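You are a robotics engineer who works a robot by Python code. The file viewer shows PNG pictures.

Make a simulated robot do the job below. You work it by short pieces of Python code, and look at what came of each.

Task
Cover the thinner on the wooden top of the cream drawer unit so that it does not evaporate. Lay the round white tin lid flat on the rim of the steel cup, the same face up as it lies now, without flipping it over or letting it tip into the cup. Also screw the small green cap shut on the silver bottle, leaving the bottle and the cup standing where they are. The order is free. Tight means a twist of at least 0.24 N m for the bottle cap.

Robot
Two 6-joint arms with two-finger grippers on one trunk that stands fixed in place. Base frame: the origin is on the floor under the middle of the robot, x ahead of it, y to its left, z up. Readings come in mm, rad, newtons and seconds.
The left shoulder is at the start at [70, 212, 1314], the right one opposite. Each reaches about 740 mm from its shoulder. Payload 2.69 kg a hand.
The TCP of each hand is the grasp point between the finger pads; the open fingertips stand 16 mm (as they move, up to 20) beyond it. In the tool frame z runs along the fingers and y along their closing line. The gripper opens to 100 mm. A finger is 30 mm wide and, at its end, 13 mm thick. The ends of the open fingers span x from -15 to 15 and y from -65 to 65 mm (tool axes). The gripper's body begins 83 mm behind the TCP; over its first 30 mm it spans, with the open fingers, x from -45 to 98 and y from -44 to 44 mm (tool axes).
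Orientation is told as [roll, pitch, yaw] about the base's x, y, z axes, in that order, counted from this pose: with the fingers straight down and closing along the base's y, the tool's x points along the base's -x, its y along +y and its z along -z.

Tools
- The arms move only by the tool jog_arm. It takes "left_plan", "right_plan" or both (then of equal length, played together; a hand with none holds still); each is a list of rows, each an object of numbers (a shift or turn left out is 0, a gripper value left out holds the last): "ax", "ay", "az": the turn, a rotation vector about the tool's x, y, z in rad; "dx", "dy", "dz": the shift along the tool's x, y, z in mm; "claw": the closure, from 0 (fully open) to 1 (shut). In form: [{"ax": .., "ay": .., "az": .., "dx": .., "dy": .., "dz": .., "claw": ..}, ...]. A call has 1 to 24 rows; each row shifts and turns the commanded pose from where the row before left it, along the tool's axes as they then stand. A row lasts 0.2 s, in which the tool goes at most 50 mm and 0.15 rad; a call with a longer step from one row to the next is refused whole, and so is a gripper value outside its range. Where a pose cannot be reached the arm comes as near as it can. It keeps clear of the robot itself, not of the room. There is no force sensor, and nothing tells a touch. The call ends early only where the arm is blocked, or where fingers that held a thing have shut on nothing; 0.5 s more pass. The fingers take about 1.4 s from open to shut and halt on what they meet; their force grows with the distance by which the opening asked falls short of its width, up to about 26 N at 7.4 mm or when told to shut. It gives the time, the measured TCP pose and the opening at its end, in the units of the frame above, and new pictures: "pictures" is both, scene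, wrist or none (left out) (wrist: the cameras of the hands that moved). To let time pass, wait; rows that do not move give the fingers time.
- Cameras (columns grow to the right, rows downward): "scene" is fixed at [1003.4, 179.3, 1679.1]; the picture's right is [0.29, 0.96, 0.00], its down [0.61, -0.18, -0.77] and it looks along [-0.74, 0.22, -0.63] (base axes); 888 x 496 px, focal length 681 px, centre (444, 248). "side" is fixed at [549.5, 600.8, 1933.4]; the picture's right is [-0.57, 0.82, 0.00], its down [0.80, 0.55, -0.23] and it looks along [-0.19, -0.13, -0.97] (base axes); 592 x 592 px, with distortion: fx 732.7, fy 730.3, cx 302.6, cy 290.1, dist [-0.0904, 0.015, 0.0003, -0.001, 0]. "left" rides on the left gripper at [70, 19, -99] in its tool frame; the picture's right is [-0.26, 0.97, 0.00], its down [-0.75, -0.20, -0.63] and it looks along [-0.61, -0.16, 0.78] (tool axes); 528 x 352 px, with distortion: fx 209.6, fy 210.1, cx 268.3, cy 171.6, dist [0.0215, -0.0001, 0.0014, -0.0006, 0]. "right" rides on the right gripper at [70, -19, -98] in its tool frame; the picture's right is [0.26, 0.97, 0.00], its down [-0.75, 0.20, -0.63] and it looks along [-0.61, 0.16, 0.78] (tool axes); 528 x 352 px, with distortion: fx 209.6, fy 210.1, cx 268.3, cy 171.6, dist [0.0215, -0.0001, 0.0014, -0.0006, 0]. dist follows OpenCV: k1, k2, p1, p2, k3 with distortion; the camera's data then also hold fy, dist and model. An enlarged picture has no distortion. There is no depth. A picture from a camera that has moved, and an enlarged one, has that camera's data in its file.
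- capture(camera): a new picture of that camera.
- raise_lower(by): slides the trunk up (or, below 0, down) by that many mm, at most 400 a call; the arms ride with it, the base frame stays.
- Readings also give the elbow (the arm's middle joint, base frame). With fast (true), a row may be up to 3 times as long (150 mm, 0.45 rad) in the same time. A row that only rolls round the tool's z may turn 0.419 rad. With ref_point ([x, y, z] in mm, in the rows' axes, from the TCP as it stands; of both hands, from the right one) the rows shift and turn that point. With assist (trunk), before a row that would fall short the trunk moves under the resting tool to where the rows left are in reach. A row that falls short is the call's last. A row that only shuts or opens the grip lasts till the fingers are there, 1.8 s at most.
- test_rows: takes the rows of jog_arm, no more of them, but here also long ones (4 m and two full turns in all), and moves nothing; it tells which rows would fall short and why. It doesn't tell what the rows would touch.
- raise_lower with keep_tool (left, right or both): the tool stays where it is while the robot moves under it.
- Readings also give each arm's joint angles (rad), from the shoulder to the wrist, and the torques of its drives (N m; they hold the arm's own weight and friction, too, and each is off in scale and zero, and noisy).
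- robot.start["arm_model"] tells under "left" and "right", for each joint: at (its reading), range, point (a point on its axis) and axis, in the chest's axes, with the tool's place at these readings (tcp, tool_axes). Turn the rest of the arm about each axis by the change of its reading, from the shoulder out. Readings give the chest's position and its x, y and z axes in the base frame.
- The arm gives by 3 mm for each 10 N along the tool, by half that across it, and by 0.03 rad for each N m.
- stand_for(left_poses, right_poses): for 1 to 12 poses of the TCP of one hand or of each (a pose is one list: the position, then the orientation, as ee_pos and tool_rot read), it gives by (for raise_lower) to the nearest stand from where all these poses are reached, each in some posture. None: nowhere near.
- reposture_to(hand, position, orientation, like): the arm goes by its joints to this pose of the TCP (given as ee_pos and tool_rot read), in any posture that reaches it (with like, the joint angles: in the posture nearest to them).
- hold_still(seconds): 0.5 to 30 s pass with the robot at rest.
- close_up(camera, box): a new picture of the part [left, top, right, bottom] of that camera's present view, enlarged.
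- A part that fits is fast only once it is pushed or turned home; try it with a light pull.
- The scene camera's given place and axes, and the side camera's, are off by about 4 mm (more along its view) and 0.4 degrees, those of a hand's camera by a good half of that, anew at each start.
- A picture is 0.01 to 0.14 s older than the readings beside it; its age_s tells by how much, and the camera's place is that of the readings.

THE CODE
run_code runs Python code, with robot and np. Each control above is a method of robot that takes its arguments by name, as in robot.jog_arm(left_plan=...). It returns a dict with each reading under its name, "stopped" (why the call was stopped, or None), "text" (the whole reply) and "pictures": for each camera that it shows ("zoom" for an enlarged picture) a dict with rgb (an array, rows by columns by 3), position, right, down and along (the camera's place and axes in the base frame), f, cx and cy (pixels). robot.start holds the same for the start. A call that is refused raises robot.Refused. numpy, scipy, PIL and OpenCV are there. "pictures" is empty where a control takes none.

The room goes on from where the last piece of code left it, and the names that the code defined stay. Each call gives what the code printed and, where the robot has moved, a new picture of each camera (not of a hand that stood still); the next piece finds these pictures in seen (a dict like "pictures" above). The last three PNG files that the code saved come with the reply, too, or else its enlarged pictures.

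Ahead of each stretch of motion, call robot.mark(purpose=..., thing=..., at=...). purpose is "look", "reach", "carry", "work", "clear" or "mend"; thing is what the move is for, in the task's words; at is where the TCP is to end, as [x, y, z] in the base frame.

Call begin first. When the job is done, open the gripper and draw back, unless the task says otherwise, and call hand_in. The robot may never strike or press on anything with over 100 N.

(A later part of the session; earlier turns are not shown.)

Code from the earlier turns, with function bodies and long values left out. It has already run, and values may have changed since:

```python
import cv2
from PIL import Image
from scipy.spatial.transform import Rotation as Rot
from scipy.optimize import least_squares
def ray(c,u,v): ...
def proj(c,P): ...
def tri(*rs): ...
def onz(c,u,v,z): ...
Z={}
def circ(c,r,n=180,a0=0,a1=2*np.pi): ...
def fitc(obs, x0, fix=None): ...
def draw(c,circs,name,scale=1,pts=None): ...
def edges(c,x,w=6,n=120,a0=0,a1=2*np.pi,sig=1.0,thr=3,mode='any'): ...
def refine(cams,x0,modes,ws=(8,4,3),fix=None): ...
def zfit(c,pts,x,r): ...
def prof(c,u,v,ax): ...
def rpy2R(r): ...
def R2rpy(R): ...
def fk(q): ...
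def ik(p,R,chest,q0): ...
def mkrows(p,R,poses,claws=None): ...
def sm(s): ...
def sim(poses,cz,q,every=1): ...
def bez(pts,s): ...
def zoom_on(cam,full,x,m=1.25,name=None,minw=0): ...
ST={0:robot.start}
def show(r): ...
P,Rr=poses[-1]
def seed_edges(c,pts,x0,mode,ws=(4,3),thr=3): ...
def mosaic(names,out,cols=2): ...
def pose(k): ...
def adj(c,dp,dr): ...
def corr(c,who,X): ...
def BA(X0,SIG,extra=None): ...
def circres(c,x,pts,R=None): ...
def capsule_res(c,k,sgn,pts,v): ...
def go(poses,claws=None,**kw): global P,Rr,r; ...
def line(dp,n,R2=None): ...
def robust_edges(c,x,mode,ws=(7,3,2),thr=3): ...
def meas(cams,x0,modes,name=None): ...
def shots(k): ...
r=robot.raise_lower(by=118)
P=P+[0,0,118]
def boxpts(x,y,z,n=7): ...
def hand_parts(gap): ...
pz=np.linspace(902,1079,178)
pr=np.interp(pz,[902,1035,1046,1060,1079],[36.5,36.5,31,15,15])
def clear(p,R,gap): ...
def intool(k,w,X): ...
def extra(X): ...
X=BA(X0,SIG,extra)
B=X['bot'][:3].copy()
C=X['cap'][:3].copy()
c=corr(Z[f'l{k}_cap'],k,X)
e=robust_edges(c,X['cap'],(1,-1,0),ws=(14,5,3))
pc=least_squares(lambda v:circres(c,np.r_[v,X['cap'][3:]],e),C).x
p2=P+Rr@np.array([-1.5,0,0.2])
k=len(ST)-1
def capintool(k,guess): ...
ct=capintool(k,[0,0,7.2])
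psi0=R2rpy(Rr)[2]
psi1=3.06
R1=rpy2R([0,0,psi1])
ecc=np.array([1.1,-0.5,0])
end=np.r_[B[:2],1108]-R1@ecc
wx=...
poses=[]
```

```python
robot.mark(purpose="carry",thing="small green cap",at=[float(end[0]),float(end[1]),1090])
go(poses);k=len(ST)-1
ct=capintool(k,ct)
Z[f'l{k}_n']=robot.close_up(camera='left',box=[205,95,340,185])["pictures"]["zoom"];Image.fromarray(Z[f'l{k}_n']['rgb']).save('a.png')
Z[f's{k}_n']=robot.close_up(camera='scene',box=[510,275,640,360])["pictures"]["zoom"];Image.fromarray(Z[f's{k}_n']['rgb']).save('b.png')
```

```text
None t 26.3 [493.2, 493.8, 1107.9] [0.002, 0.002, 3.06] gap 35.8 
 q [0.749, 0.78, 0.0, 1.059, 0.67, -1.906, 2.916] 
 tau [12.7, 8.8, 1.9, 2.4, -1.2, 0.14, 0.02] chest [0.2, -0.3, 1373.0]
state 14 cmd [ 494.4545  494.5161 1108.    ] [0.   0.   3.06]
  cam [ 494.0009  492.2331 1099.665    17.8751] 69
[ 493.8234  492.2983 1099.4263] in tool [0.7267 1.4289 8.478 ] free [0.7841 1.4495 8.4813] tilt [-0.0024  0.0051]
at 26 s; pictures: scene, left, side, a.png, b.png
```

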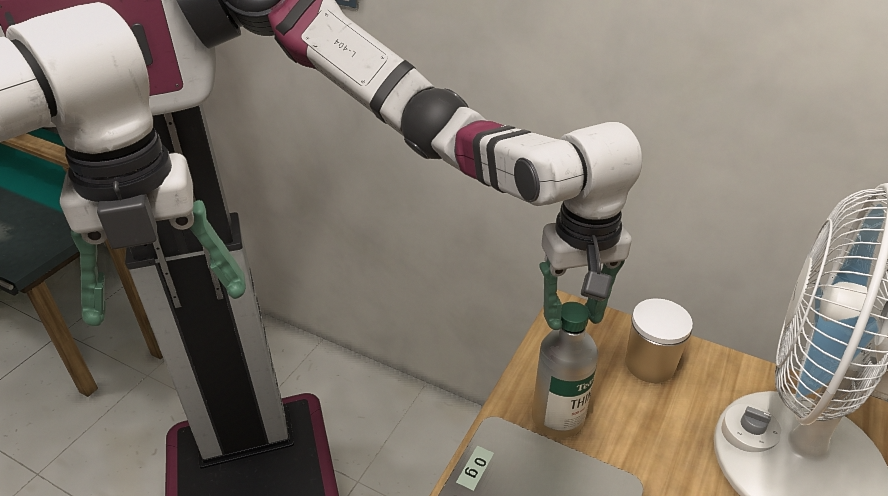

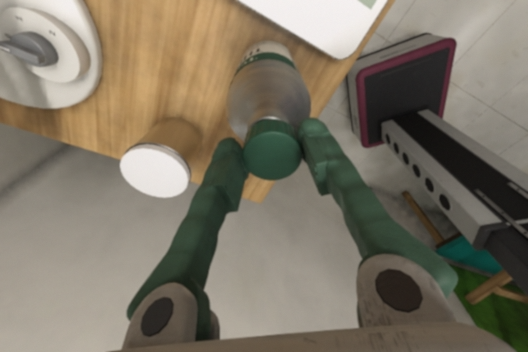

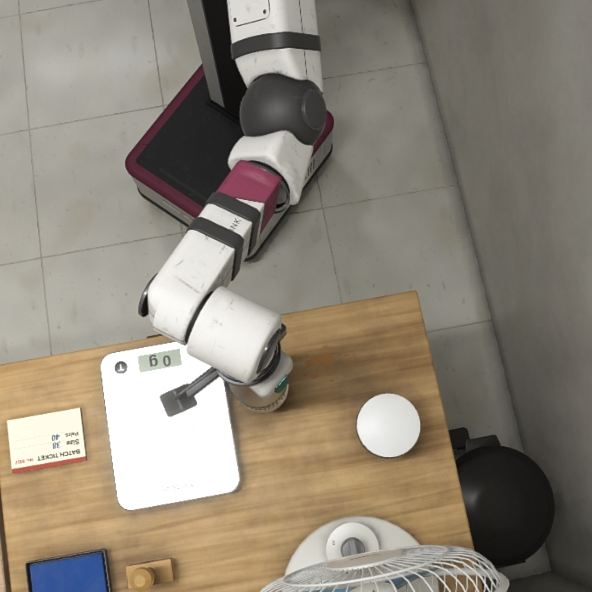

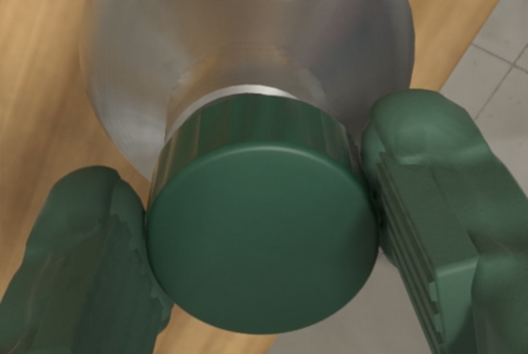

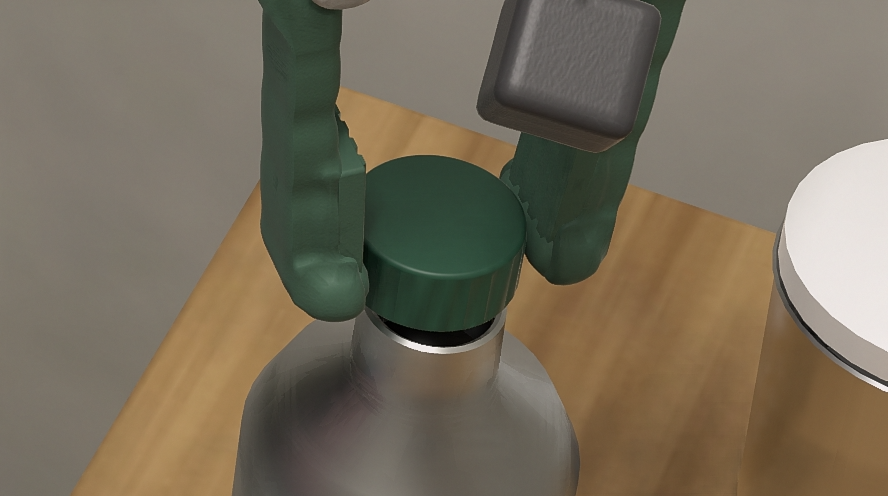

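```python
cc=[]
for k,n in [(0,'l0_lid'),(1,'l1_lid'),(2,'l2_lid'),(3,'l3_lid'),(4,'l4_lid'),(5,'l5_lid'),(6,'l6'),(7,'l7'),(8,'l8'),(9,'l9'),(11,'l11_cap'),(12,'l12_cap'),(13,'l13_cap'),(14,'l14_cap'),(14,'l14_n')]:
    p,R=pose(k);cc.append(R.T@(Z[n]['position']-p));print(k,cc[-1],R.T@Z[n]['along'])
print(np.mean(cc,0),np.std(cc,0))
cS=corr(Z['s14_n'],'scene',X);cL=corr(Z['l14_n'],14,X)
xs,eS=seed_edges(cS,[(430,155),(526,224),(452,279),(364,208)],np.r_[494,494,1100,X['cap'][3]],'any',thr=1)
xl,eL=seed_edges(cL,[(146,235),(380,232),(258,142),(262,334)],np.r_[494,494,1100,X['cap'][3]],(1,-1,0),thr=1)
print('scene z=1099.6',fitc([(cS,eS)],xs,{2:1099.6}),'bottom',fitc([(cS,[(445,332),(400,325),(490,320),(375,312),(512,299)])],xs,{2:1084.9,3:18.1}))
eN=edges(cL,np.r_[B,15],8,n=120,mode='fall',thr=8);eN=eN[(eN[:,1]<128)&(eN[:,0]<295)&(eN[:,0]>170)]
print(len(eN),'neck in hand cam',fitc([(cL,eN)],np.r_[B,15],{2:B[2],3:15}),'cap',xl)
print('neck outer in scene',fitc([(cS,[(441,353),(400,342),(480,346),(375,323),(500,328)])],np.r_[B,15],{0:B[0],1:B[1],2:B[2]}))
draw(cL,[np.r_[B,15]],'a.png',2,pts=np.vstack([eN,eL]));draw(cS,[np.r_[B,15],np.r_[B[:2],1099.6,17.9],np.r_[B[:2],1084.9,18]],'b.png',pts=eS)
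```

```text
0 [ 70.082   17.1678 -98.8958] [-0.6096 -0.1633  0.7757]
1 [ 72.2686  19.0032 -98.6747] [-0.6087 -0.159   0.7774]
2 [ 70.3835  17.2148 -98.8056] [-0.6083 -0.1635  0.7766]
3 [ 71.6111  18.1984 -99.4138] [-0.6062 -0.1624  0.7786]
4 [ 71.477   18.1868 -99.3702] [-0.6063 -0.1623  0.7785]
5 [ 69.8984  18.0916 -97.5957] [-0.6061 -0.1616  0.7788]
6 [  70.2561   18.2111 -100.1605] [-0.6072 -0.1615  0.778 ]
7 [ 68.7804  19.0113 -97.8518] [-0.6071 -0.1624  0.7778]
8 [ 70.0076  18.2993 -98.0027] [-0.6089 -0.1623  0.7764]
9 [ 69.5108  16.4842 -97.2949] [-0.6076 -0.1592  0.778 ]
11 [ 70.7382  17.6737 -99.1236] [-0.6083 -0.1621  0.777 ]
12 [ 71.4358  18.7725 -98.2441] [-0.6095 -0.1637  0.7757]
13 [ 71.5539  17.6928 -96.7474] [-0.6081 -0.163   0.7768]
14 [ 72.2329  19.7901 -98.0163] [-0.6101 -0.1615  0.7757]
14 [ 72.2329  19.7901 -98.0163] [-0.6101 -0.1615  0.7757]
[ 70.8313  18.2392 -98.4142] [1.049  0.9019 0.8737]
[ 488.9774  496.6215 1096.6069   17.8751] 0.28 93 0.6336892842101206
[ 494.9106  492.0598 1101.3497   17.8751] 0.12 93 0.2823789535424113
scene z=1099.6 (array([ 491.6012,  494.9014, 1099.6   ,   17.8064]), 0.16) bottom (array([ 492.3173,  494.4305, 1084.9   ,   18.1   ]), 0.08)
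28 neck in hand cam (array([ 496.3233,  493.738 , 1078.2443,   15.    ]), 0.05) cap [ 494.9106  492.0598 1101.3497   17.8751]
neck outer in scene (array([ 495.5916,  494.9248, 1078.2443,   14.6695]), 0.1)
at 26 s; pictures: a.png, b.png
```

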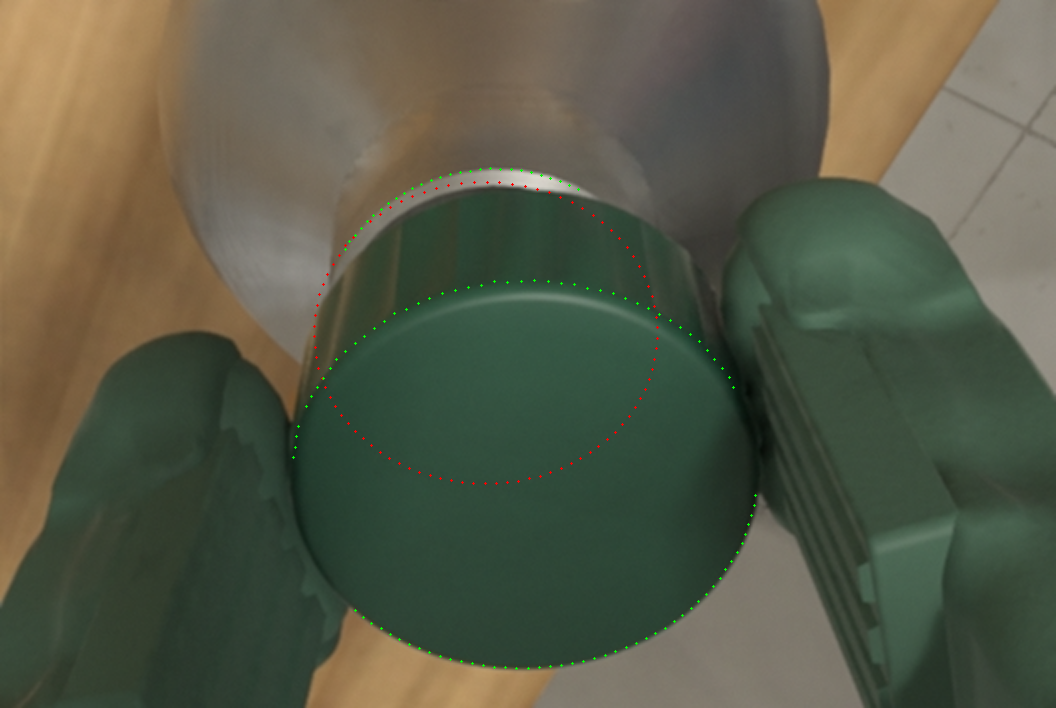

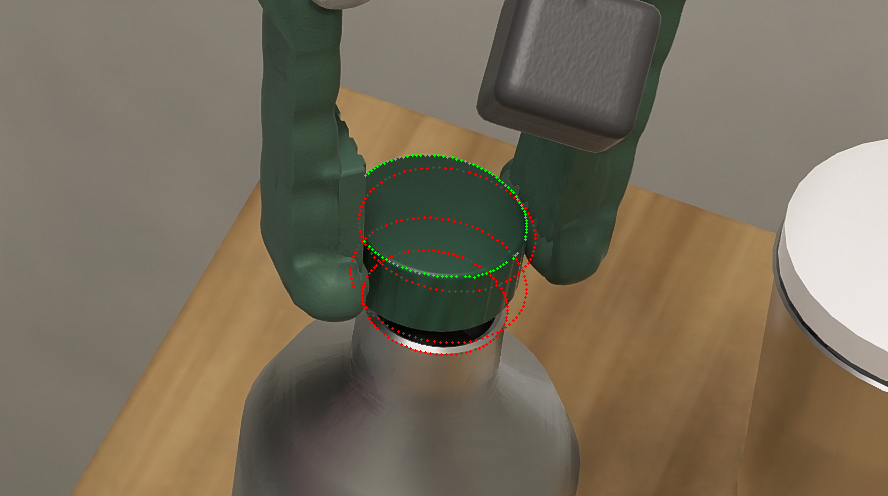

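```python
go([(P+[1.2,0.7,-1.5],Rr),(P+[2.0,1.2,-4],Rr),(P+[2.0,1.2,-5.5],Rr)]);k=len(ST)-1
CC=np.mean(cc,0)
def tcp_cam(k,c):
    p,R=pose(k);return c['position']-R@CC
def look(k,guess):
    Z[f'l{k}_n']=robot.close_up(camera='left',box=[205,95,340,185])["pictures"]["zoom"];Image.fromarray(Z[f'l{k}_n']['rgb']).save('a.png')
    Z[f's{k}_n']=robot.close_up(camera='scene',box=[510,275,640,360])["pictures"]["zoom"]
    cS=corr(Z[f's{k}_n'],'scene',X)
    print('tcp by cam',tcp_cam(k,Z[f'l{k}_n']))
    e=robust_edges(cS,np.r_[guess,17.85],'any',ws=(8,4,2),thr=1)
    draw(cS,[np.r_[B[:2],guess[2],17.9],np.r_[B[:2],guess[2]-15,18]],'b.png')
look(k,np.r_[B[:2],1095.0])
```

```text
None t 27.1 [494.7, 493.6, 1103.0] [0.002, 0.0, 3.06] gap 35.8 
 q [0.754, 0.771, 0.0, 1.026, 0.658, -1.883, 2.901] 
 tau [12.85, 8.75, 2.29, 2.29, -1.11, 0.14, 0.04] chest [0.2, -0.5, 1373.0]
state 15 cmd [ 496.4545  495.7161 1102.5   ] [0.   0.   3.06]
tcp by cam [ 494.4749  493.8552 1102.4495]
  cam [ 494.1217  495.5729 1095.       17.85  ] 136
at 27 s; pictures: scene, left, side, a.png, b.png
```

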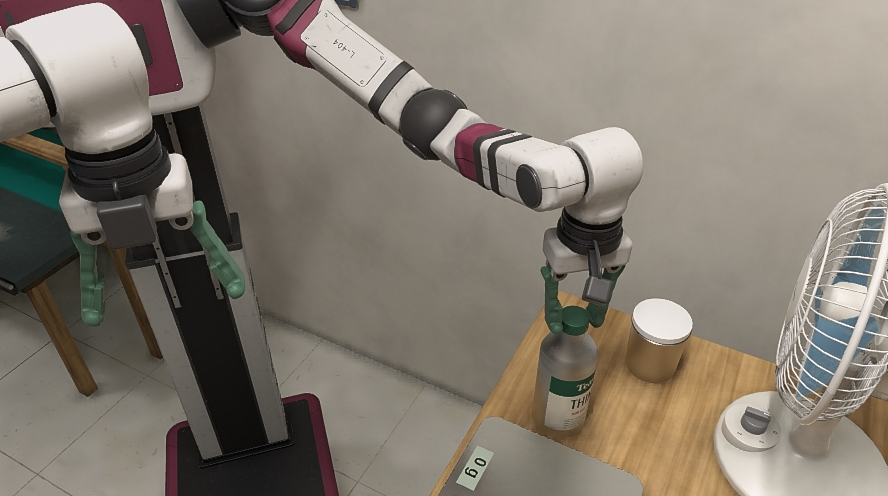

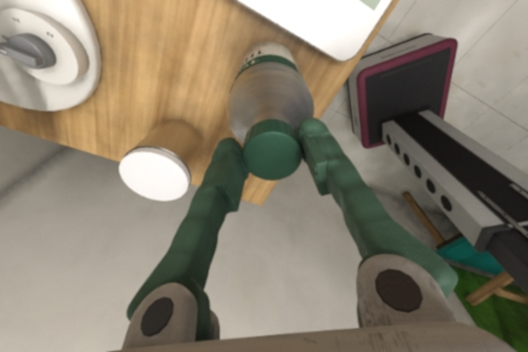

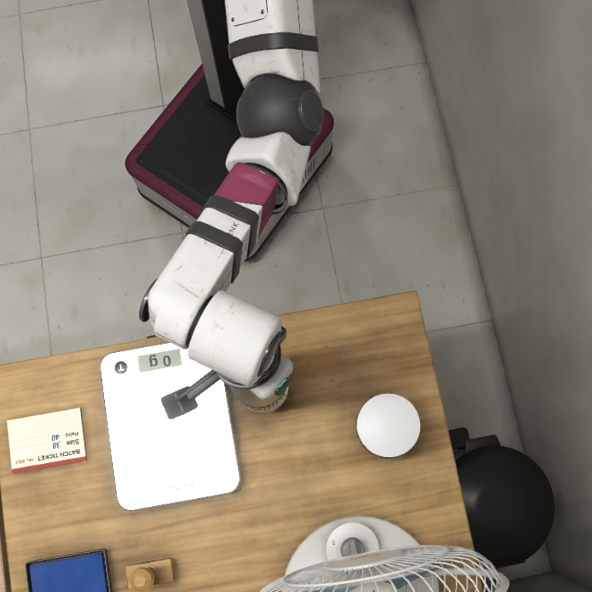

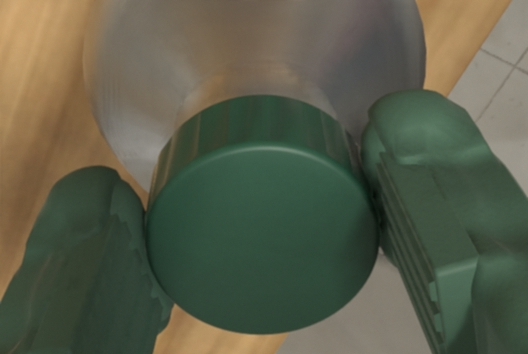

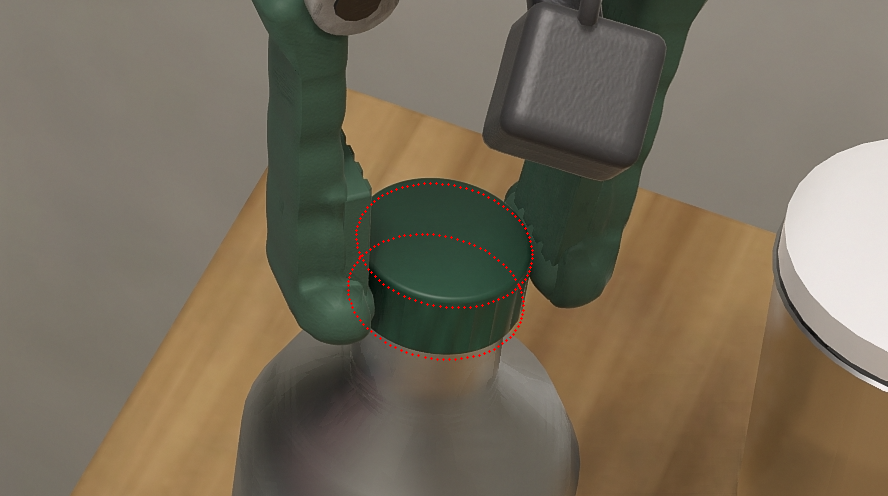

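```python
def label(name='c.png'):
    z=robot.close_up(camera='scene',box=[500,360,630,445])["pictures"]["zoom"];Image.fromarray(z['rgb']).save(name)
    g0=cv2.cvtColor(Z['s_lab0']['rgb'],cv2.COLOR_RGB2GRAY);g=cv2.cvtColor(z['rgb'],cv2.COLOR_RGB2GRAY);out=[]
    for u,v in [(365,92),(352,184),(495,255),(503,315),(460,370)]:
        m=cv2.matchTemplate(g[max(0,v-80):v+80,u-120:u+120],g0[v-20:v+20,u-20:u+20],cv2.TM_CCOEFF_NORMED)
        j,i=np.unravel_index(m.argmax(),m.shape);out.append((int(i-100),int(j-60),round(float(m.max()),2)))
    print('label shift px (0.22 mm, 0.35 deg each)',out);return out
go([(P+[.7,.1,-1.2],Rr),(P+[.7,.1,-4],Rr),(P+[.7,.1,-7.5],Rr)])
if r['left_ee_pos'][2]<P[2]+1.8 and r['left_joint torques'][0]>11.5:
    go(line([0,0,-5],3))
k=len(ST)-1
look(k,np.r_[B[:2],r['left_ee_pos'][2]-7.3]);label()
```

```text
None t 27.9 [497.2, 495.0, 1099.4] [-0.003, 0.004, 3.058] gap 35.8 
 q [0.763, 0.763, 0.0, 0.998, 0.641, -1.862, 2.885] 
 tau [9.67, 8.16, 2.01, 1.15, -0.47, -0.07, 0.07] chest [-0.5, -1.0, 1372.7]
state 16 cmd [ 497.1545  495.8161 1095.    ] [0.   0.   3.06]
tcp by cam [ 495.6562  493.4508 1100.3584]
  cam [ 495.9799  495.126  1092.1      17.85  ] 128
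label shift px (0.22 mm, 0.35 deg each) [(-1, -1, 0.99), (0, -1, 0.98), (0, -1, 0.99), (0, -1, 0.98), (0, -1, 0.86)]
at 28 s; pictures: scene, left, side, a.png, b.png, c.png
```

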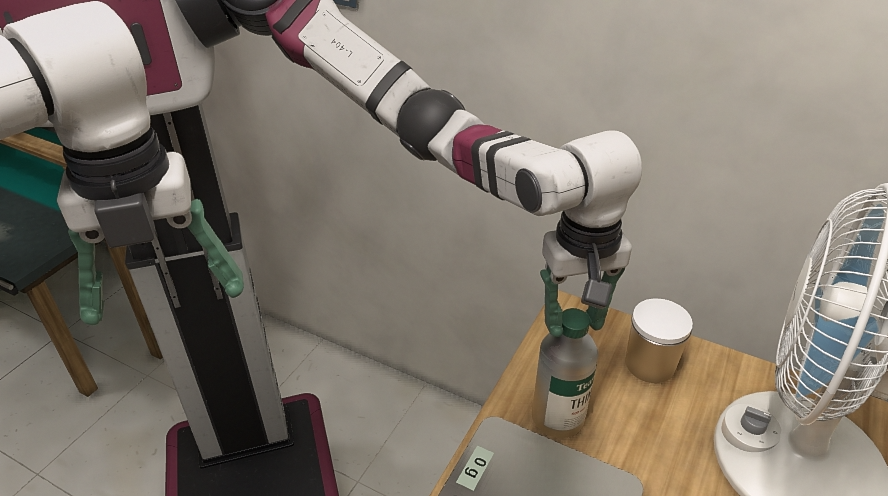

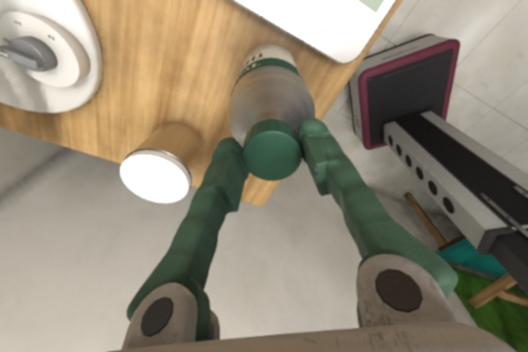

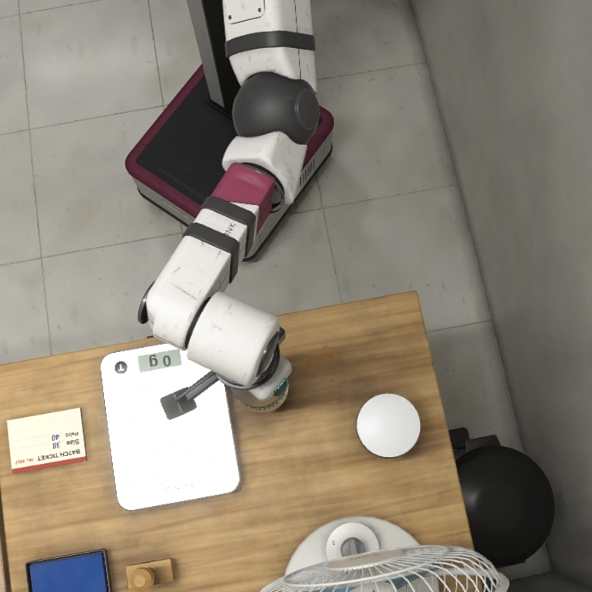

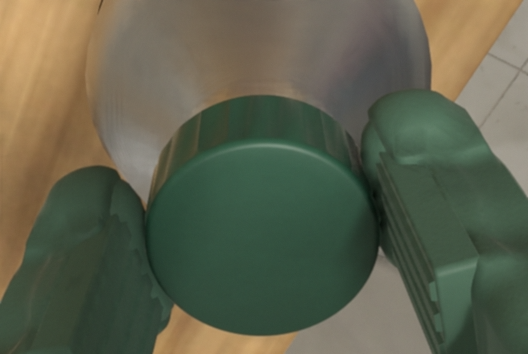

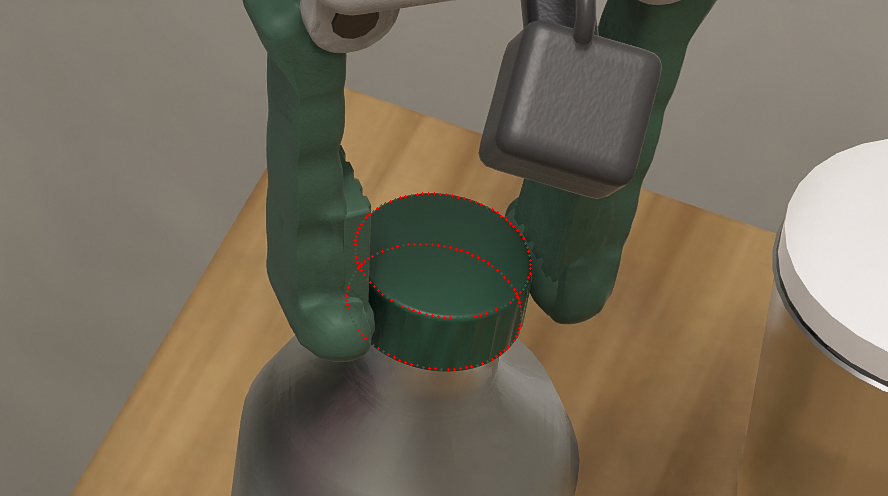

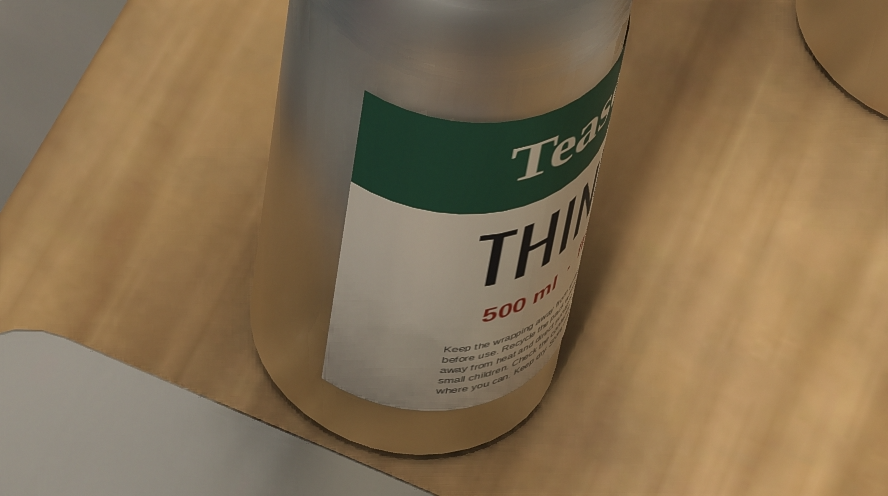

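```python
robot.mark(purpose="work",thing="small green cap",at=[495.6,494.9,1096])
TURN=0
def turn(steps,dz=0):
    global TURN
    a=np.cumsum(steps)
    go([(P+np.array([0,0,dz*ai/a[-1]]),Rr@Rot.from_rotvec([0,0,ai]).as_matrix()) for ai in a]);TURN+=a[-1];print('turned',np.degrees(TURN))
    k=len(ST)-1
    look(k,np.r_[B[:2],r['left_ee_pos'][2]-7.3]);return label()
turn([.12,.22,.3,.3,.3,.22,.11])
```

```text
None t 29.8 [496.2, 495.9, 1095.4] [-0.003, 0.0, 1.489] gap 35.8 
 q [0.759, 0.761, 0.0, 0.991, 0.641, -1.854, 1.316] 
 tau [12.81, 9.14, 2.12, 2.37, -1.3, 0.16, 0.0] chest [0.5, -0.4, 1372.1]
state 17 cmd [ 497.1545  495.8161 1095.    ] [0.   0.   1.49]
turned 89.95437383553924
tcp by cam [ 496.1597  494.6801 1094.9409]
  cam [ 496.6688  494.9845 1088.1      17.85  ] 82
label shift px (0.22 mm, 0.35 deg each) [(6, 1, 0.99), (5, 0, 0.99), (4, 1, 0.99), (3, 1, 0.96), (2, 0, 0.89)]
at 30 s; pictures: scene, left, side, a.png, b.png, c.png
```

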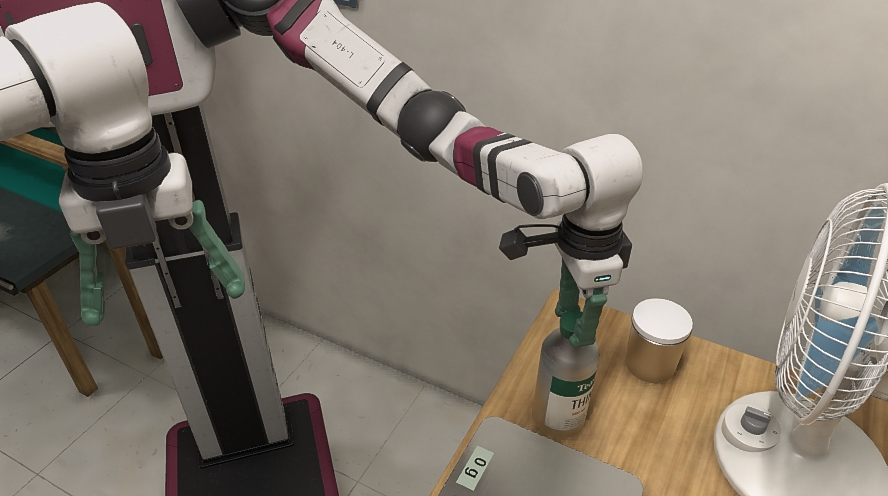

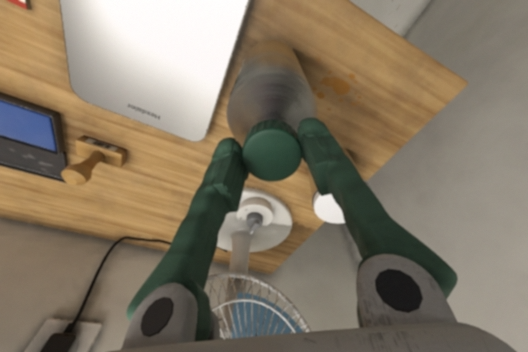

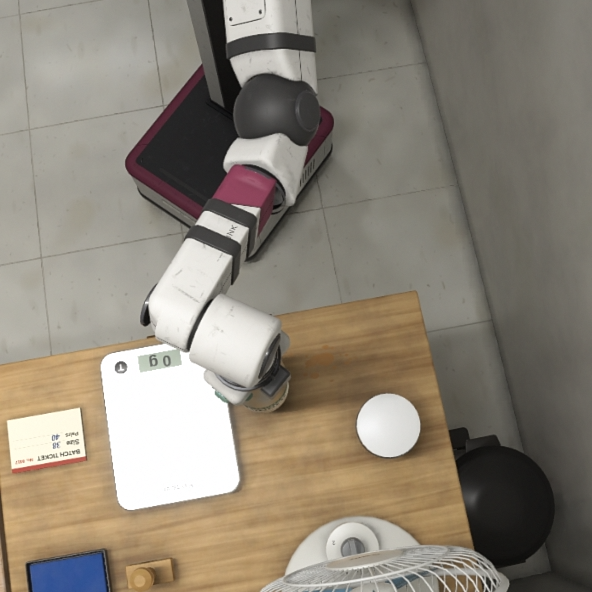

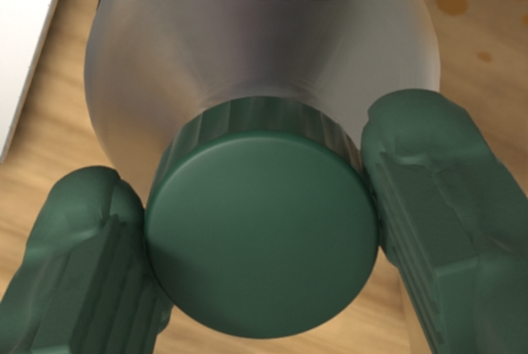

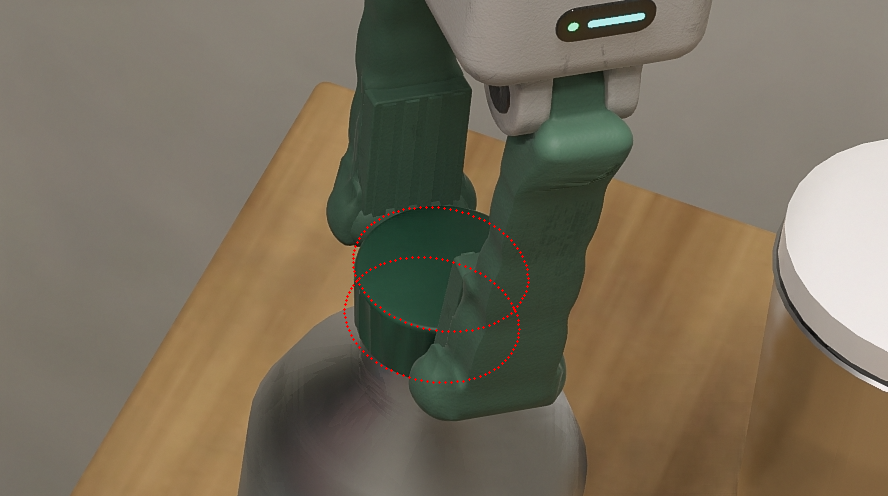

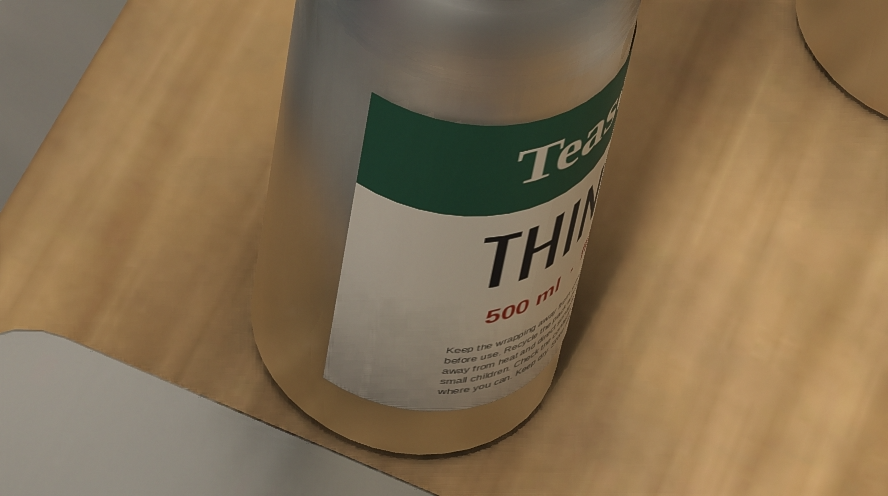

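```python
def toolcam(k,c):
    # camera expressed in the tool frame, free of reading noise
    p,R=pose(k);c=dict(c);c['position']=CC.copy()
    for a in['right','down','along']: c[a]=CAX[a]
    return adj(c,X['hand'][:3],X['hand'][3:])
CAX={a:np.mean([pose(k)[1].T@Z[n][a] for k,n in [(0,'l0_lid'),(1,'l1_lid'),(2,'l2_lid'),(3,'l3_lid'),(5,'l5_lid'),(6,'l6'),(7,'l7'),(8,'l8'),(9,'l9'),(11,'l11_cap'),(12,'l12_cap'),(13,'l13_cap'),(14,'l14_n')]],0) for a in['right','down','along']}
def captilt(k,seeds):
    c=toolcam(k,Z[f'l{k}_n'])
    f=lambda v,pts:circres(c,np.r_[v[:3],17.95],np.array(pts,float),Rot.from_rotvec([v[3],v[4],0]).as_matrix())
    v=least_squares(lambda v:np.r_[f(v,seeds),v[3]*20],[0,0,7.2,0,0]).x
    for w in(4,3):
        Q=Rot.from_rotvec([v[3],v[4],0]).as_matrix();c2=dict(c);c2['position']=Q.T@(c['position']-v[:3])
        for a in['right','down','along']: c2[a]=Q.T@c[a]
        e=edges(c2,[0,0,0,17.95],w,mode=(1,-1,0),thr=1.2)
        v=least_squares(f,v,args=(e,),loss='cauchy',f_scale=.7).x
    print(k,'centre',v[:3],'tilt deg',np.degrees(v[3:]),len(e));return v
captilt(15,[(146,235),(380,232),(258,142),(262,334)])
captilt(16,[(146,235),(380,232),(258,139),(262,336)])
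v17=captilt(17,[(145,235),(379,232),(258,130),(262,338)])
z=robot.close_up(camera='scene',box=[500,305,640,445])["pictures"]["zoom"]
Image.fromarray(np.dstack([cv2.cvtColor(z['rgb'],cv2.COLOR_RGB2GRAY)]+[cv2.cvtColor(Z['s_ref']['rgb'],cv2.COLOR_RGB2GRAY)]*2)).save('a.png')
Image.fromarray((255*(cv2.resize(Z['s17_n']['rgb'][170:450,280:620],None,fx=2.5,fy=2.5,interpolation=cv2.INTER_CUBIC)/255.)**.6).astype(np.uint8)).save('b.png')
```

```text
15 centre [ 0.0976 -0.1163  7.0895] tilt deg [ 0.2661 -0.6423] 104
16 centre [ 0.2049 -0.1109  7.2072] tilt deg [ 0.412  -2.5513] 105
17 centre [ 0.9445 -0.0965  6.8605] tilt deg [ 0.3894 -7.0469] 105
at 30 s; pictures: a.png, b.png
```

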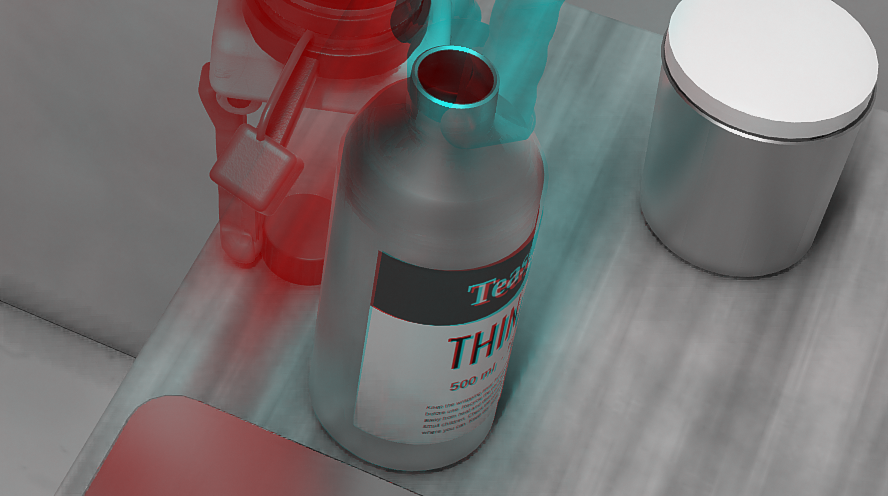

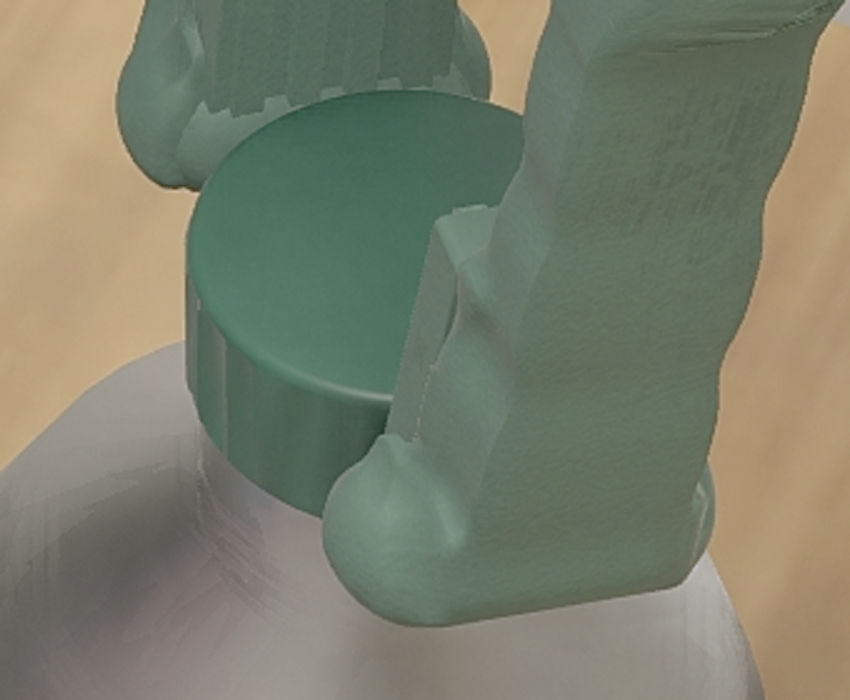

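```python
robot.mark(purpose="mend",thing="small green cap",at=[495.6,494.9,1090])
a=-np.cumsum([.1,.2,.28,.3,.3,.25,.14]);fz=[.12,.3,.5,.7,.86,.96,1];fxy=[.5,1,1,1,1,1,1]
go([(P+np.array([-.8*g,-.5*g,-6.5*f]),Rr@Rot.from_rotvec([0,0,ai]).as_matrix()) for ai,f,g in zip(a,fz,fxy)]);TURN=0
k=len(ST)-1
look(k,np.r_[B[:2],r['left_ee_pos'][2]-7.3]);label()
v=captilt(k,[(145,235),(379,232),(258,138),(262,336)])
```

```text
None t 31.6 [496.8, 494.2, 1090.9] [-0.005, 0.008, 3.055] gap 35.8 
 q [0.749, 0.757, 0.0, 0.995, 0.639, -1.841, 2.88] 
 tau [10.21, 7.55, 2.43, 1.05, -0.57, 0.22, 0.07] chest [-1.7, -0.8, 1372.7]
state 18 cmd [ 496.3545  495.3161 1088.5   ] [0.   0.   3.06]
tcp by cam [ 496.4399  493.8184 1091.5147]
  cam [ 495.2433  495.5927 1083.6      17.85  ] 138
label shift px (0.22 mm, 0.35 deg each) [(20, 13, 0.96), (20, 13, 0.97), (21, 0, 0.93), (5, 2, 0.6), (21, 1, 0.47)]
18 centre [ 0.0456 -0.129   7.1479] tilt deg [ 0.2584 -1.2771] 103
at 32 s; pictures: scene, left, side, a.png, b.png, c.png
```

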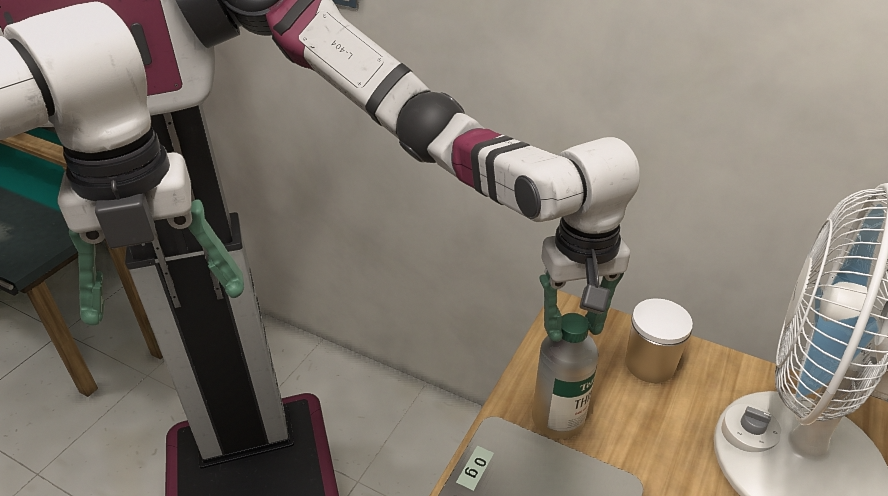

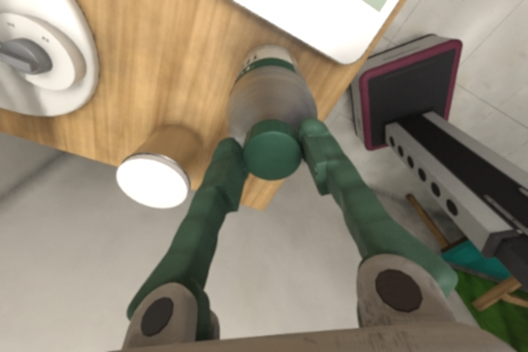

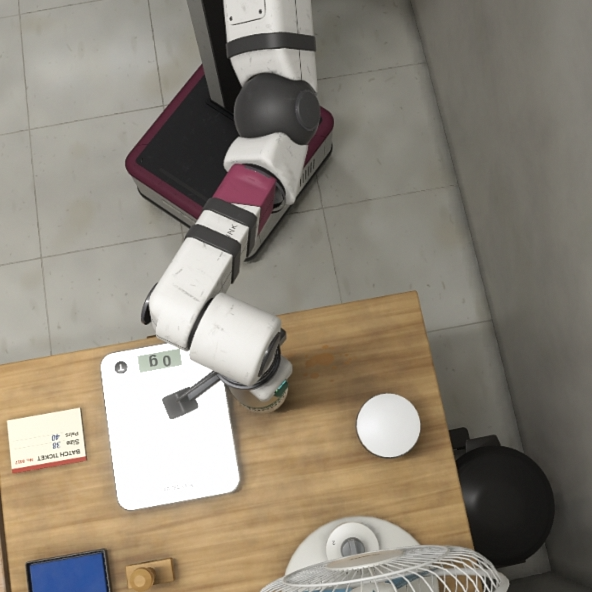

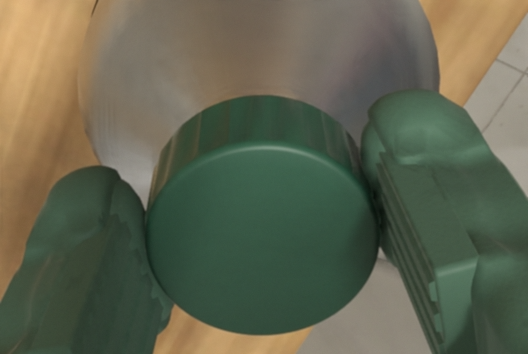

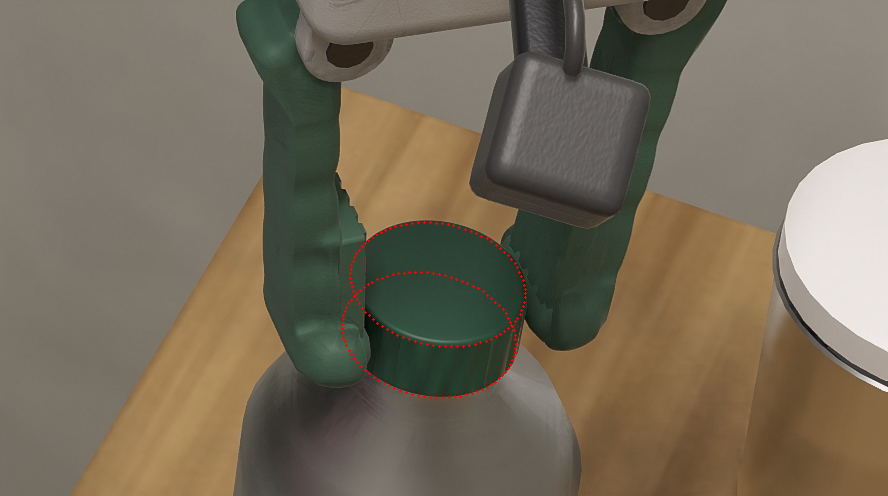

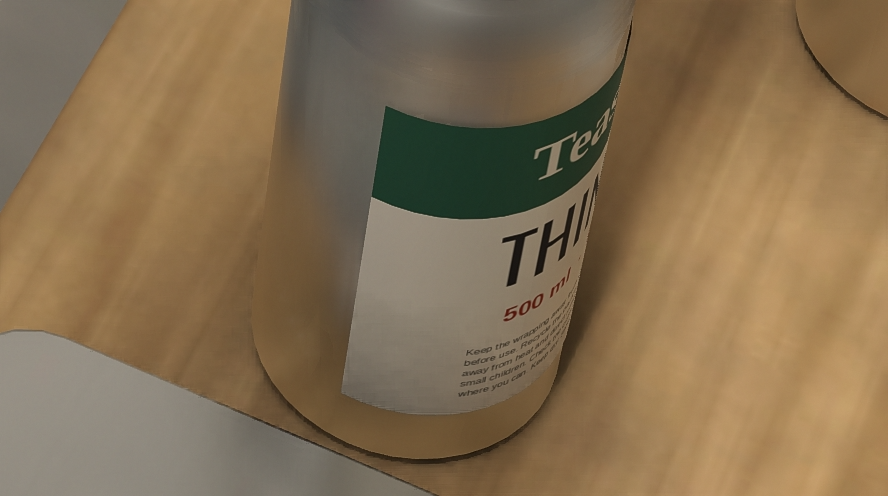

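```python
robot.mark(purpose="work",thing="small green cap",at=[496,494.7,1088])
turn([.12,.22,.3,.3,.3,.3,.3,.3,.3,.3,.26,.14],dz=-3)
v=captilt(len(ST)-1,[(145,235),(379,232),(258,141),(262,335)])
```

```text
None t 34.4 [495.8, 494.8, 1089.8] [-0.001, -0.007, -0.076] gap 35.8 
 q [0.754, 0.756, 0.0, 0.974, 0.639, -1.833, -0.258] 
 tau [10.81, 7.84, 2.32, 1.36, -0.9, 0.2, -0.06] chest [-2.0, -1.1, 1372.6]
state 19 cmd [ 496.3545  495.3161 1085.5   ] [ 0.    0.   -0.08]
turned 179.9087476710785
tcp by cam [ 497.2195  494.3852 1089.0023]
  cam [ 496.0132  495.2609 1082.5      17.85  ] 136
label shift px (0.22 mm, 0.35 deg each) [(21, 13, 0.96), (20, 13, 0.97), (21, 0, 0.93), (5, 2, 0.59), (21, 1, 0.48)]
19 centre [ 0.1162 -0.1879  6.8129] tilt deg [ 0.2446 -0.2487] 87
at 34 s; pictures: scene, left, side, a.png, b.png, c.png
```

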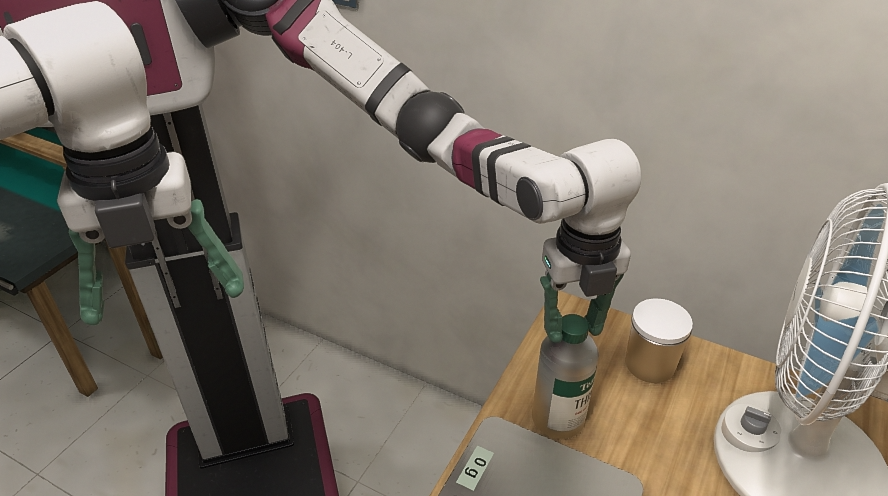

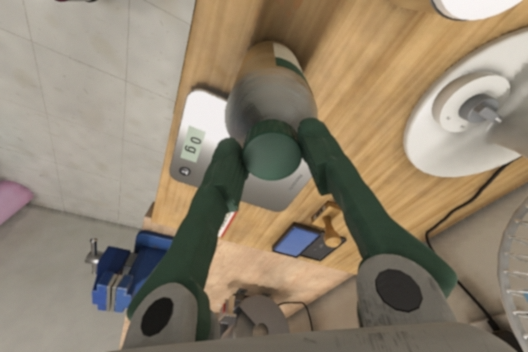

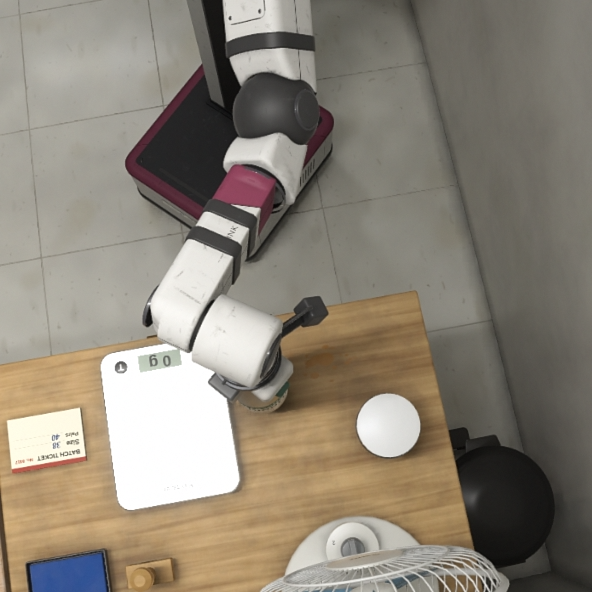

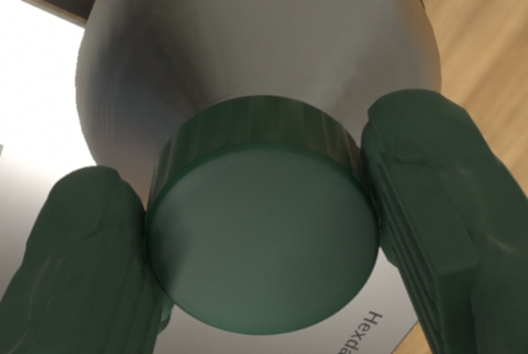

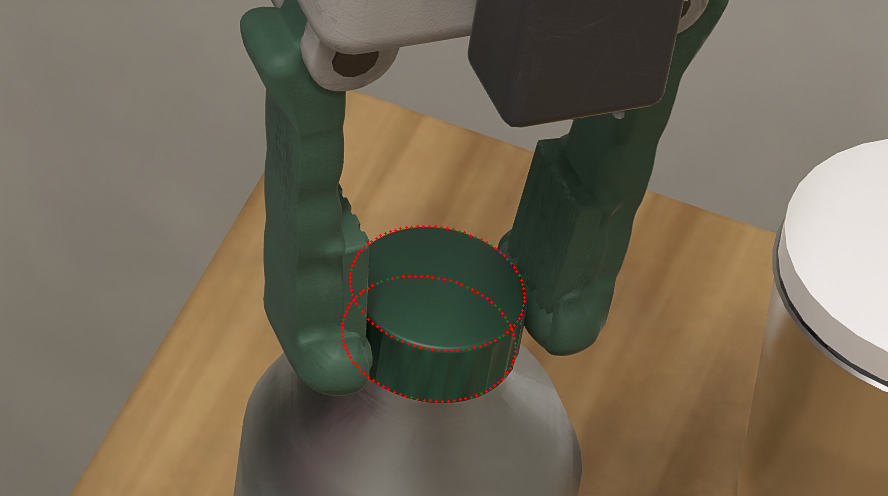

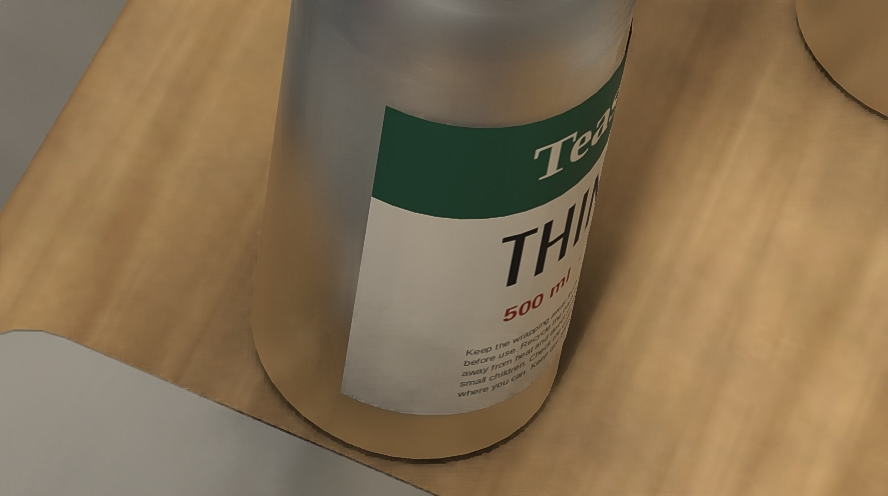

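```python
Z['s_lab_orig']=Z['s_lab0']
Z['s_lab0']=robot.close_up(camera='scene',box=[500,360,630,445])["pictures"]["zoom"]
def label(name='c.png'):
    z=robot.close_up(camera='scene',box=[500,360,630,445])["pictures"]["zoom"];Image.fromarray(z['rgb']).save(name)
    g0=cv2.cvtColor(Z['s_lab0']['rgb'],cv2.COLOR_RGB2GRAY);g=cv2.cvtColor(z['rgb'],cv2.COLOR_RGB2GRAY);out=[]
    for u,v in [(385,106),(372,197),(516,255)]:
        m=cv2.matchTemplate(g[v-80:v+80,u-120:u+120],g0[v-20:v+20,u-20:u+20],cv2.TM_CCOEFF_NORMED)
        j,i=np.unravel_index(m.argmax(),m.shape);out.append((int(i-100),int(j-60),round(float(m.max()),2)))
    print('label shift px (0.35 deg each)',out);return out
turn([.14,.26,.3,.3,.26,.14],dz=-5.5)
v=captilt(len(ST)-1,[(145,235),(379,232),(258,141),(262,335)])
q=np.array(r['left_joint angles']);J=np.array([(fk(q+1e-4*np.eye(7)[i])[0]-fk(q)[0])/1e-4 for i in range(7)])/1000
print('lever z',J[:,2]);tau0=np.array([12.8,8.9,2.1,2.35,-1.2,0.15,0.02])
print('F',np.linalg.lstsq(J[[0,1,3,4,5]],(tau0-np.array(r['left_joint torques']))[[0,1,3,4,5]],rcond=None)[0])
print([ST[i]['left_joint torques'][6] for i in ST])
```

```text
None t 35.9 [495.5, 495.0, 1087.0] [0.009, 0.005, -1.477] gap 35.8 
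 q [0.754, 0.75, 0.0, 0.969, 0.627, -1.822, -1.663] 
 tau [7.08, 4.16, 2.18, -0.67, 0.61, -0.07, 0.02] chest [-3.2, -1.6, 1372.6]
state 20 cmd [ 496.3545  495.3161 1080.    ] [ 0.    0.   -1.48]
turned 260.12283898939376
tcp by cam [ 496.4113  493.1464 1086.8727]
  cam [ 493.925   495.7997 1079.7      17.85  ] 130
label shift px (0.35 deg each) [(-2, -1, 0.98), (-1, 0, 0.99), (-1, 0, 0.99)]
20 centre [ 0.0338 -0.0749  7.0094] tilt deg [ 0.3716 -1.2424] 87
lever z [ 0.4086  0.2921  0.      0.201  -0.0555  0.0018 -0.    ]
F [ 1.1547  2.2982 13.7192]
[0.07, -0.06, -0.06, 0.07, 0.0, 0.07, 0.14, 0.09, 0.04, -0.01, 0.07, 0.12, 0.1, 0.03, 0.02, 0.04, 0.07, 0.0, 0.07, -0.06, 0.02]
at 36 s; pictures: scene, left, side, a.png, b.png, c.png
```

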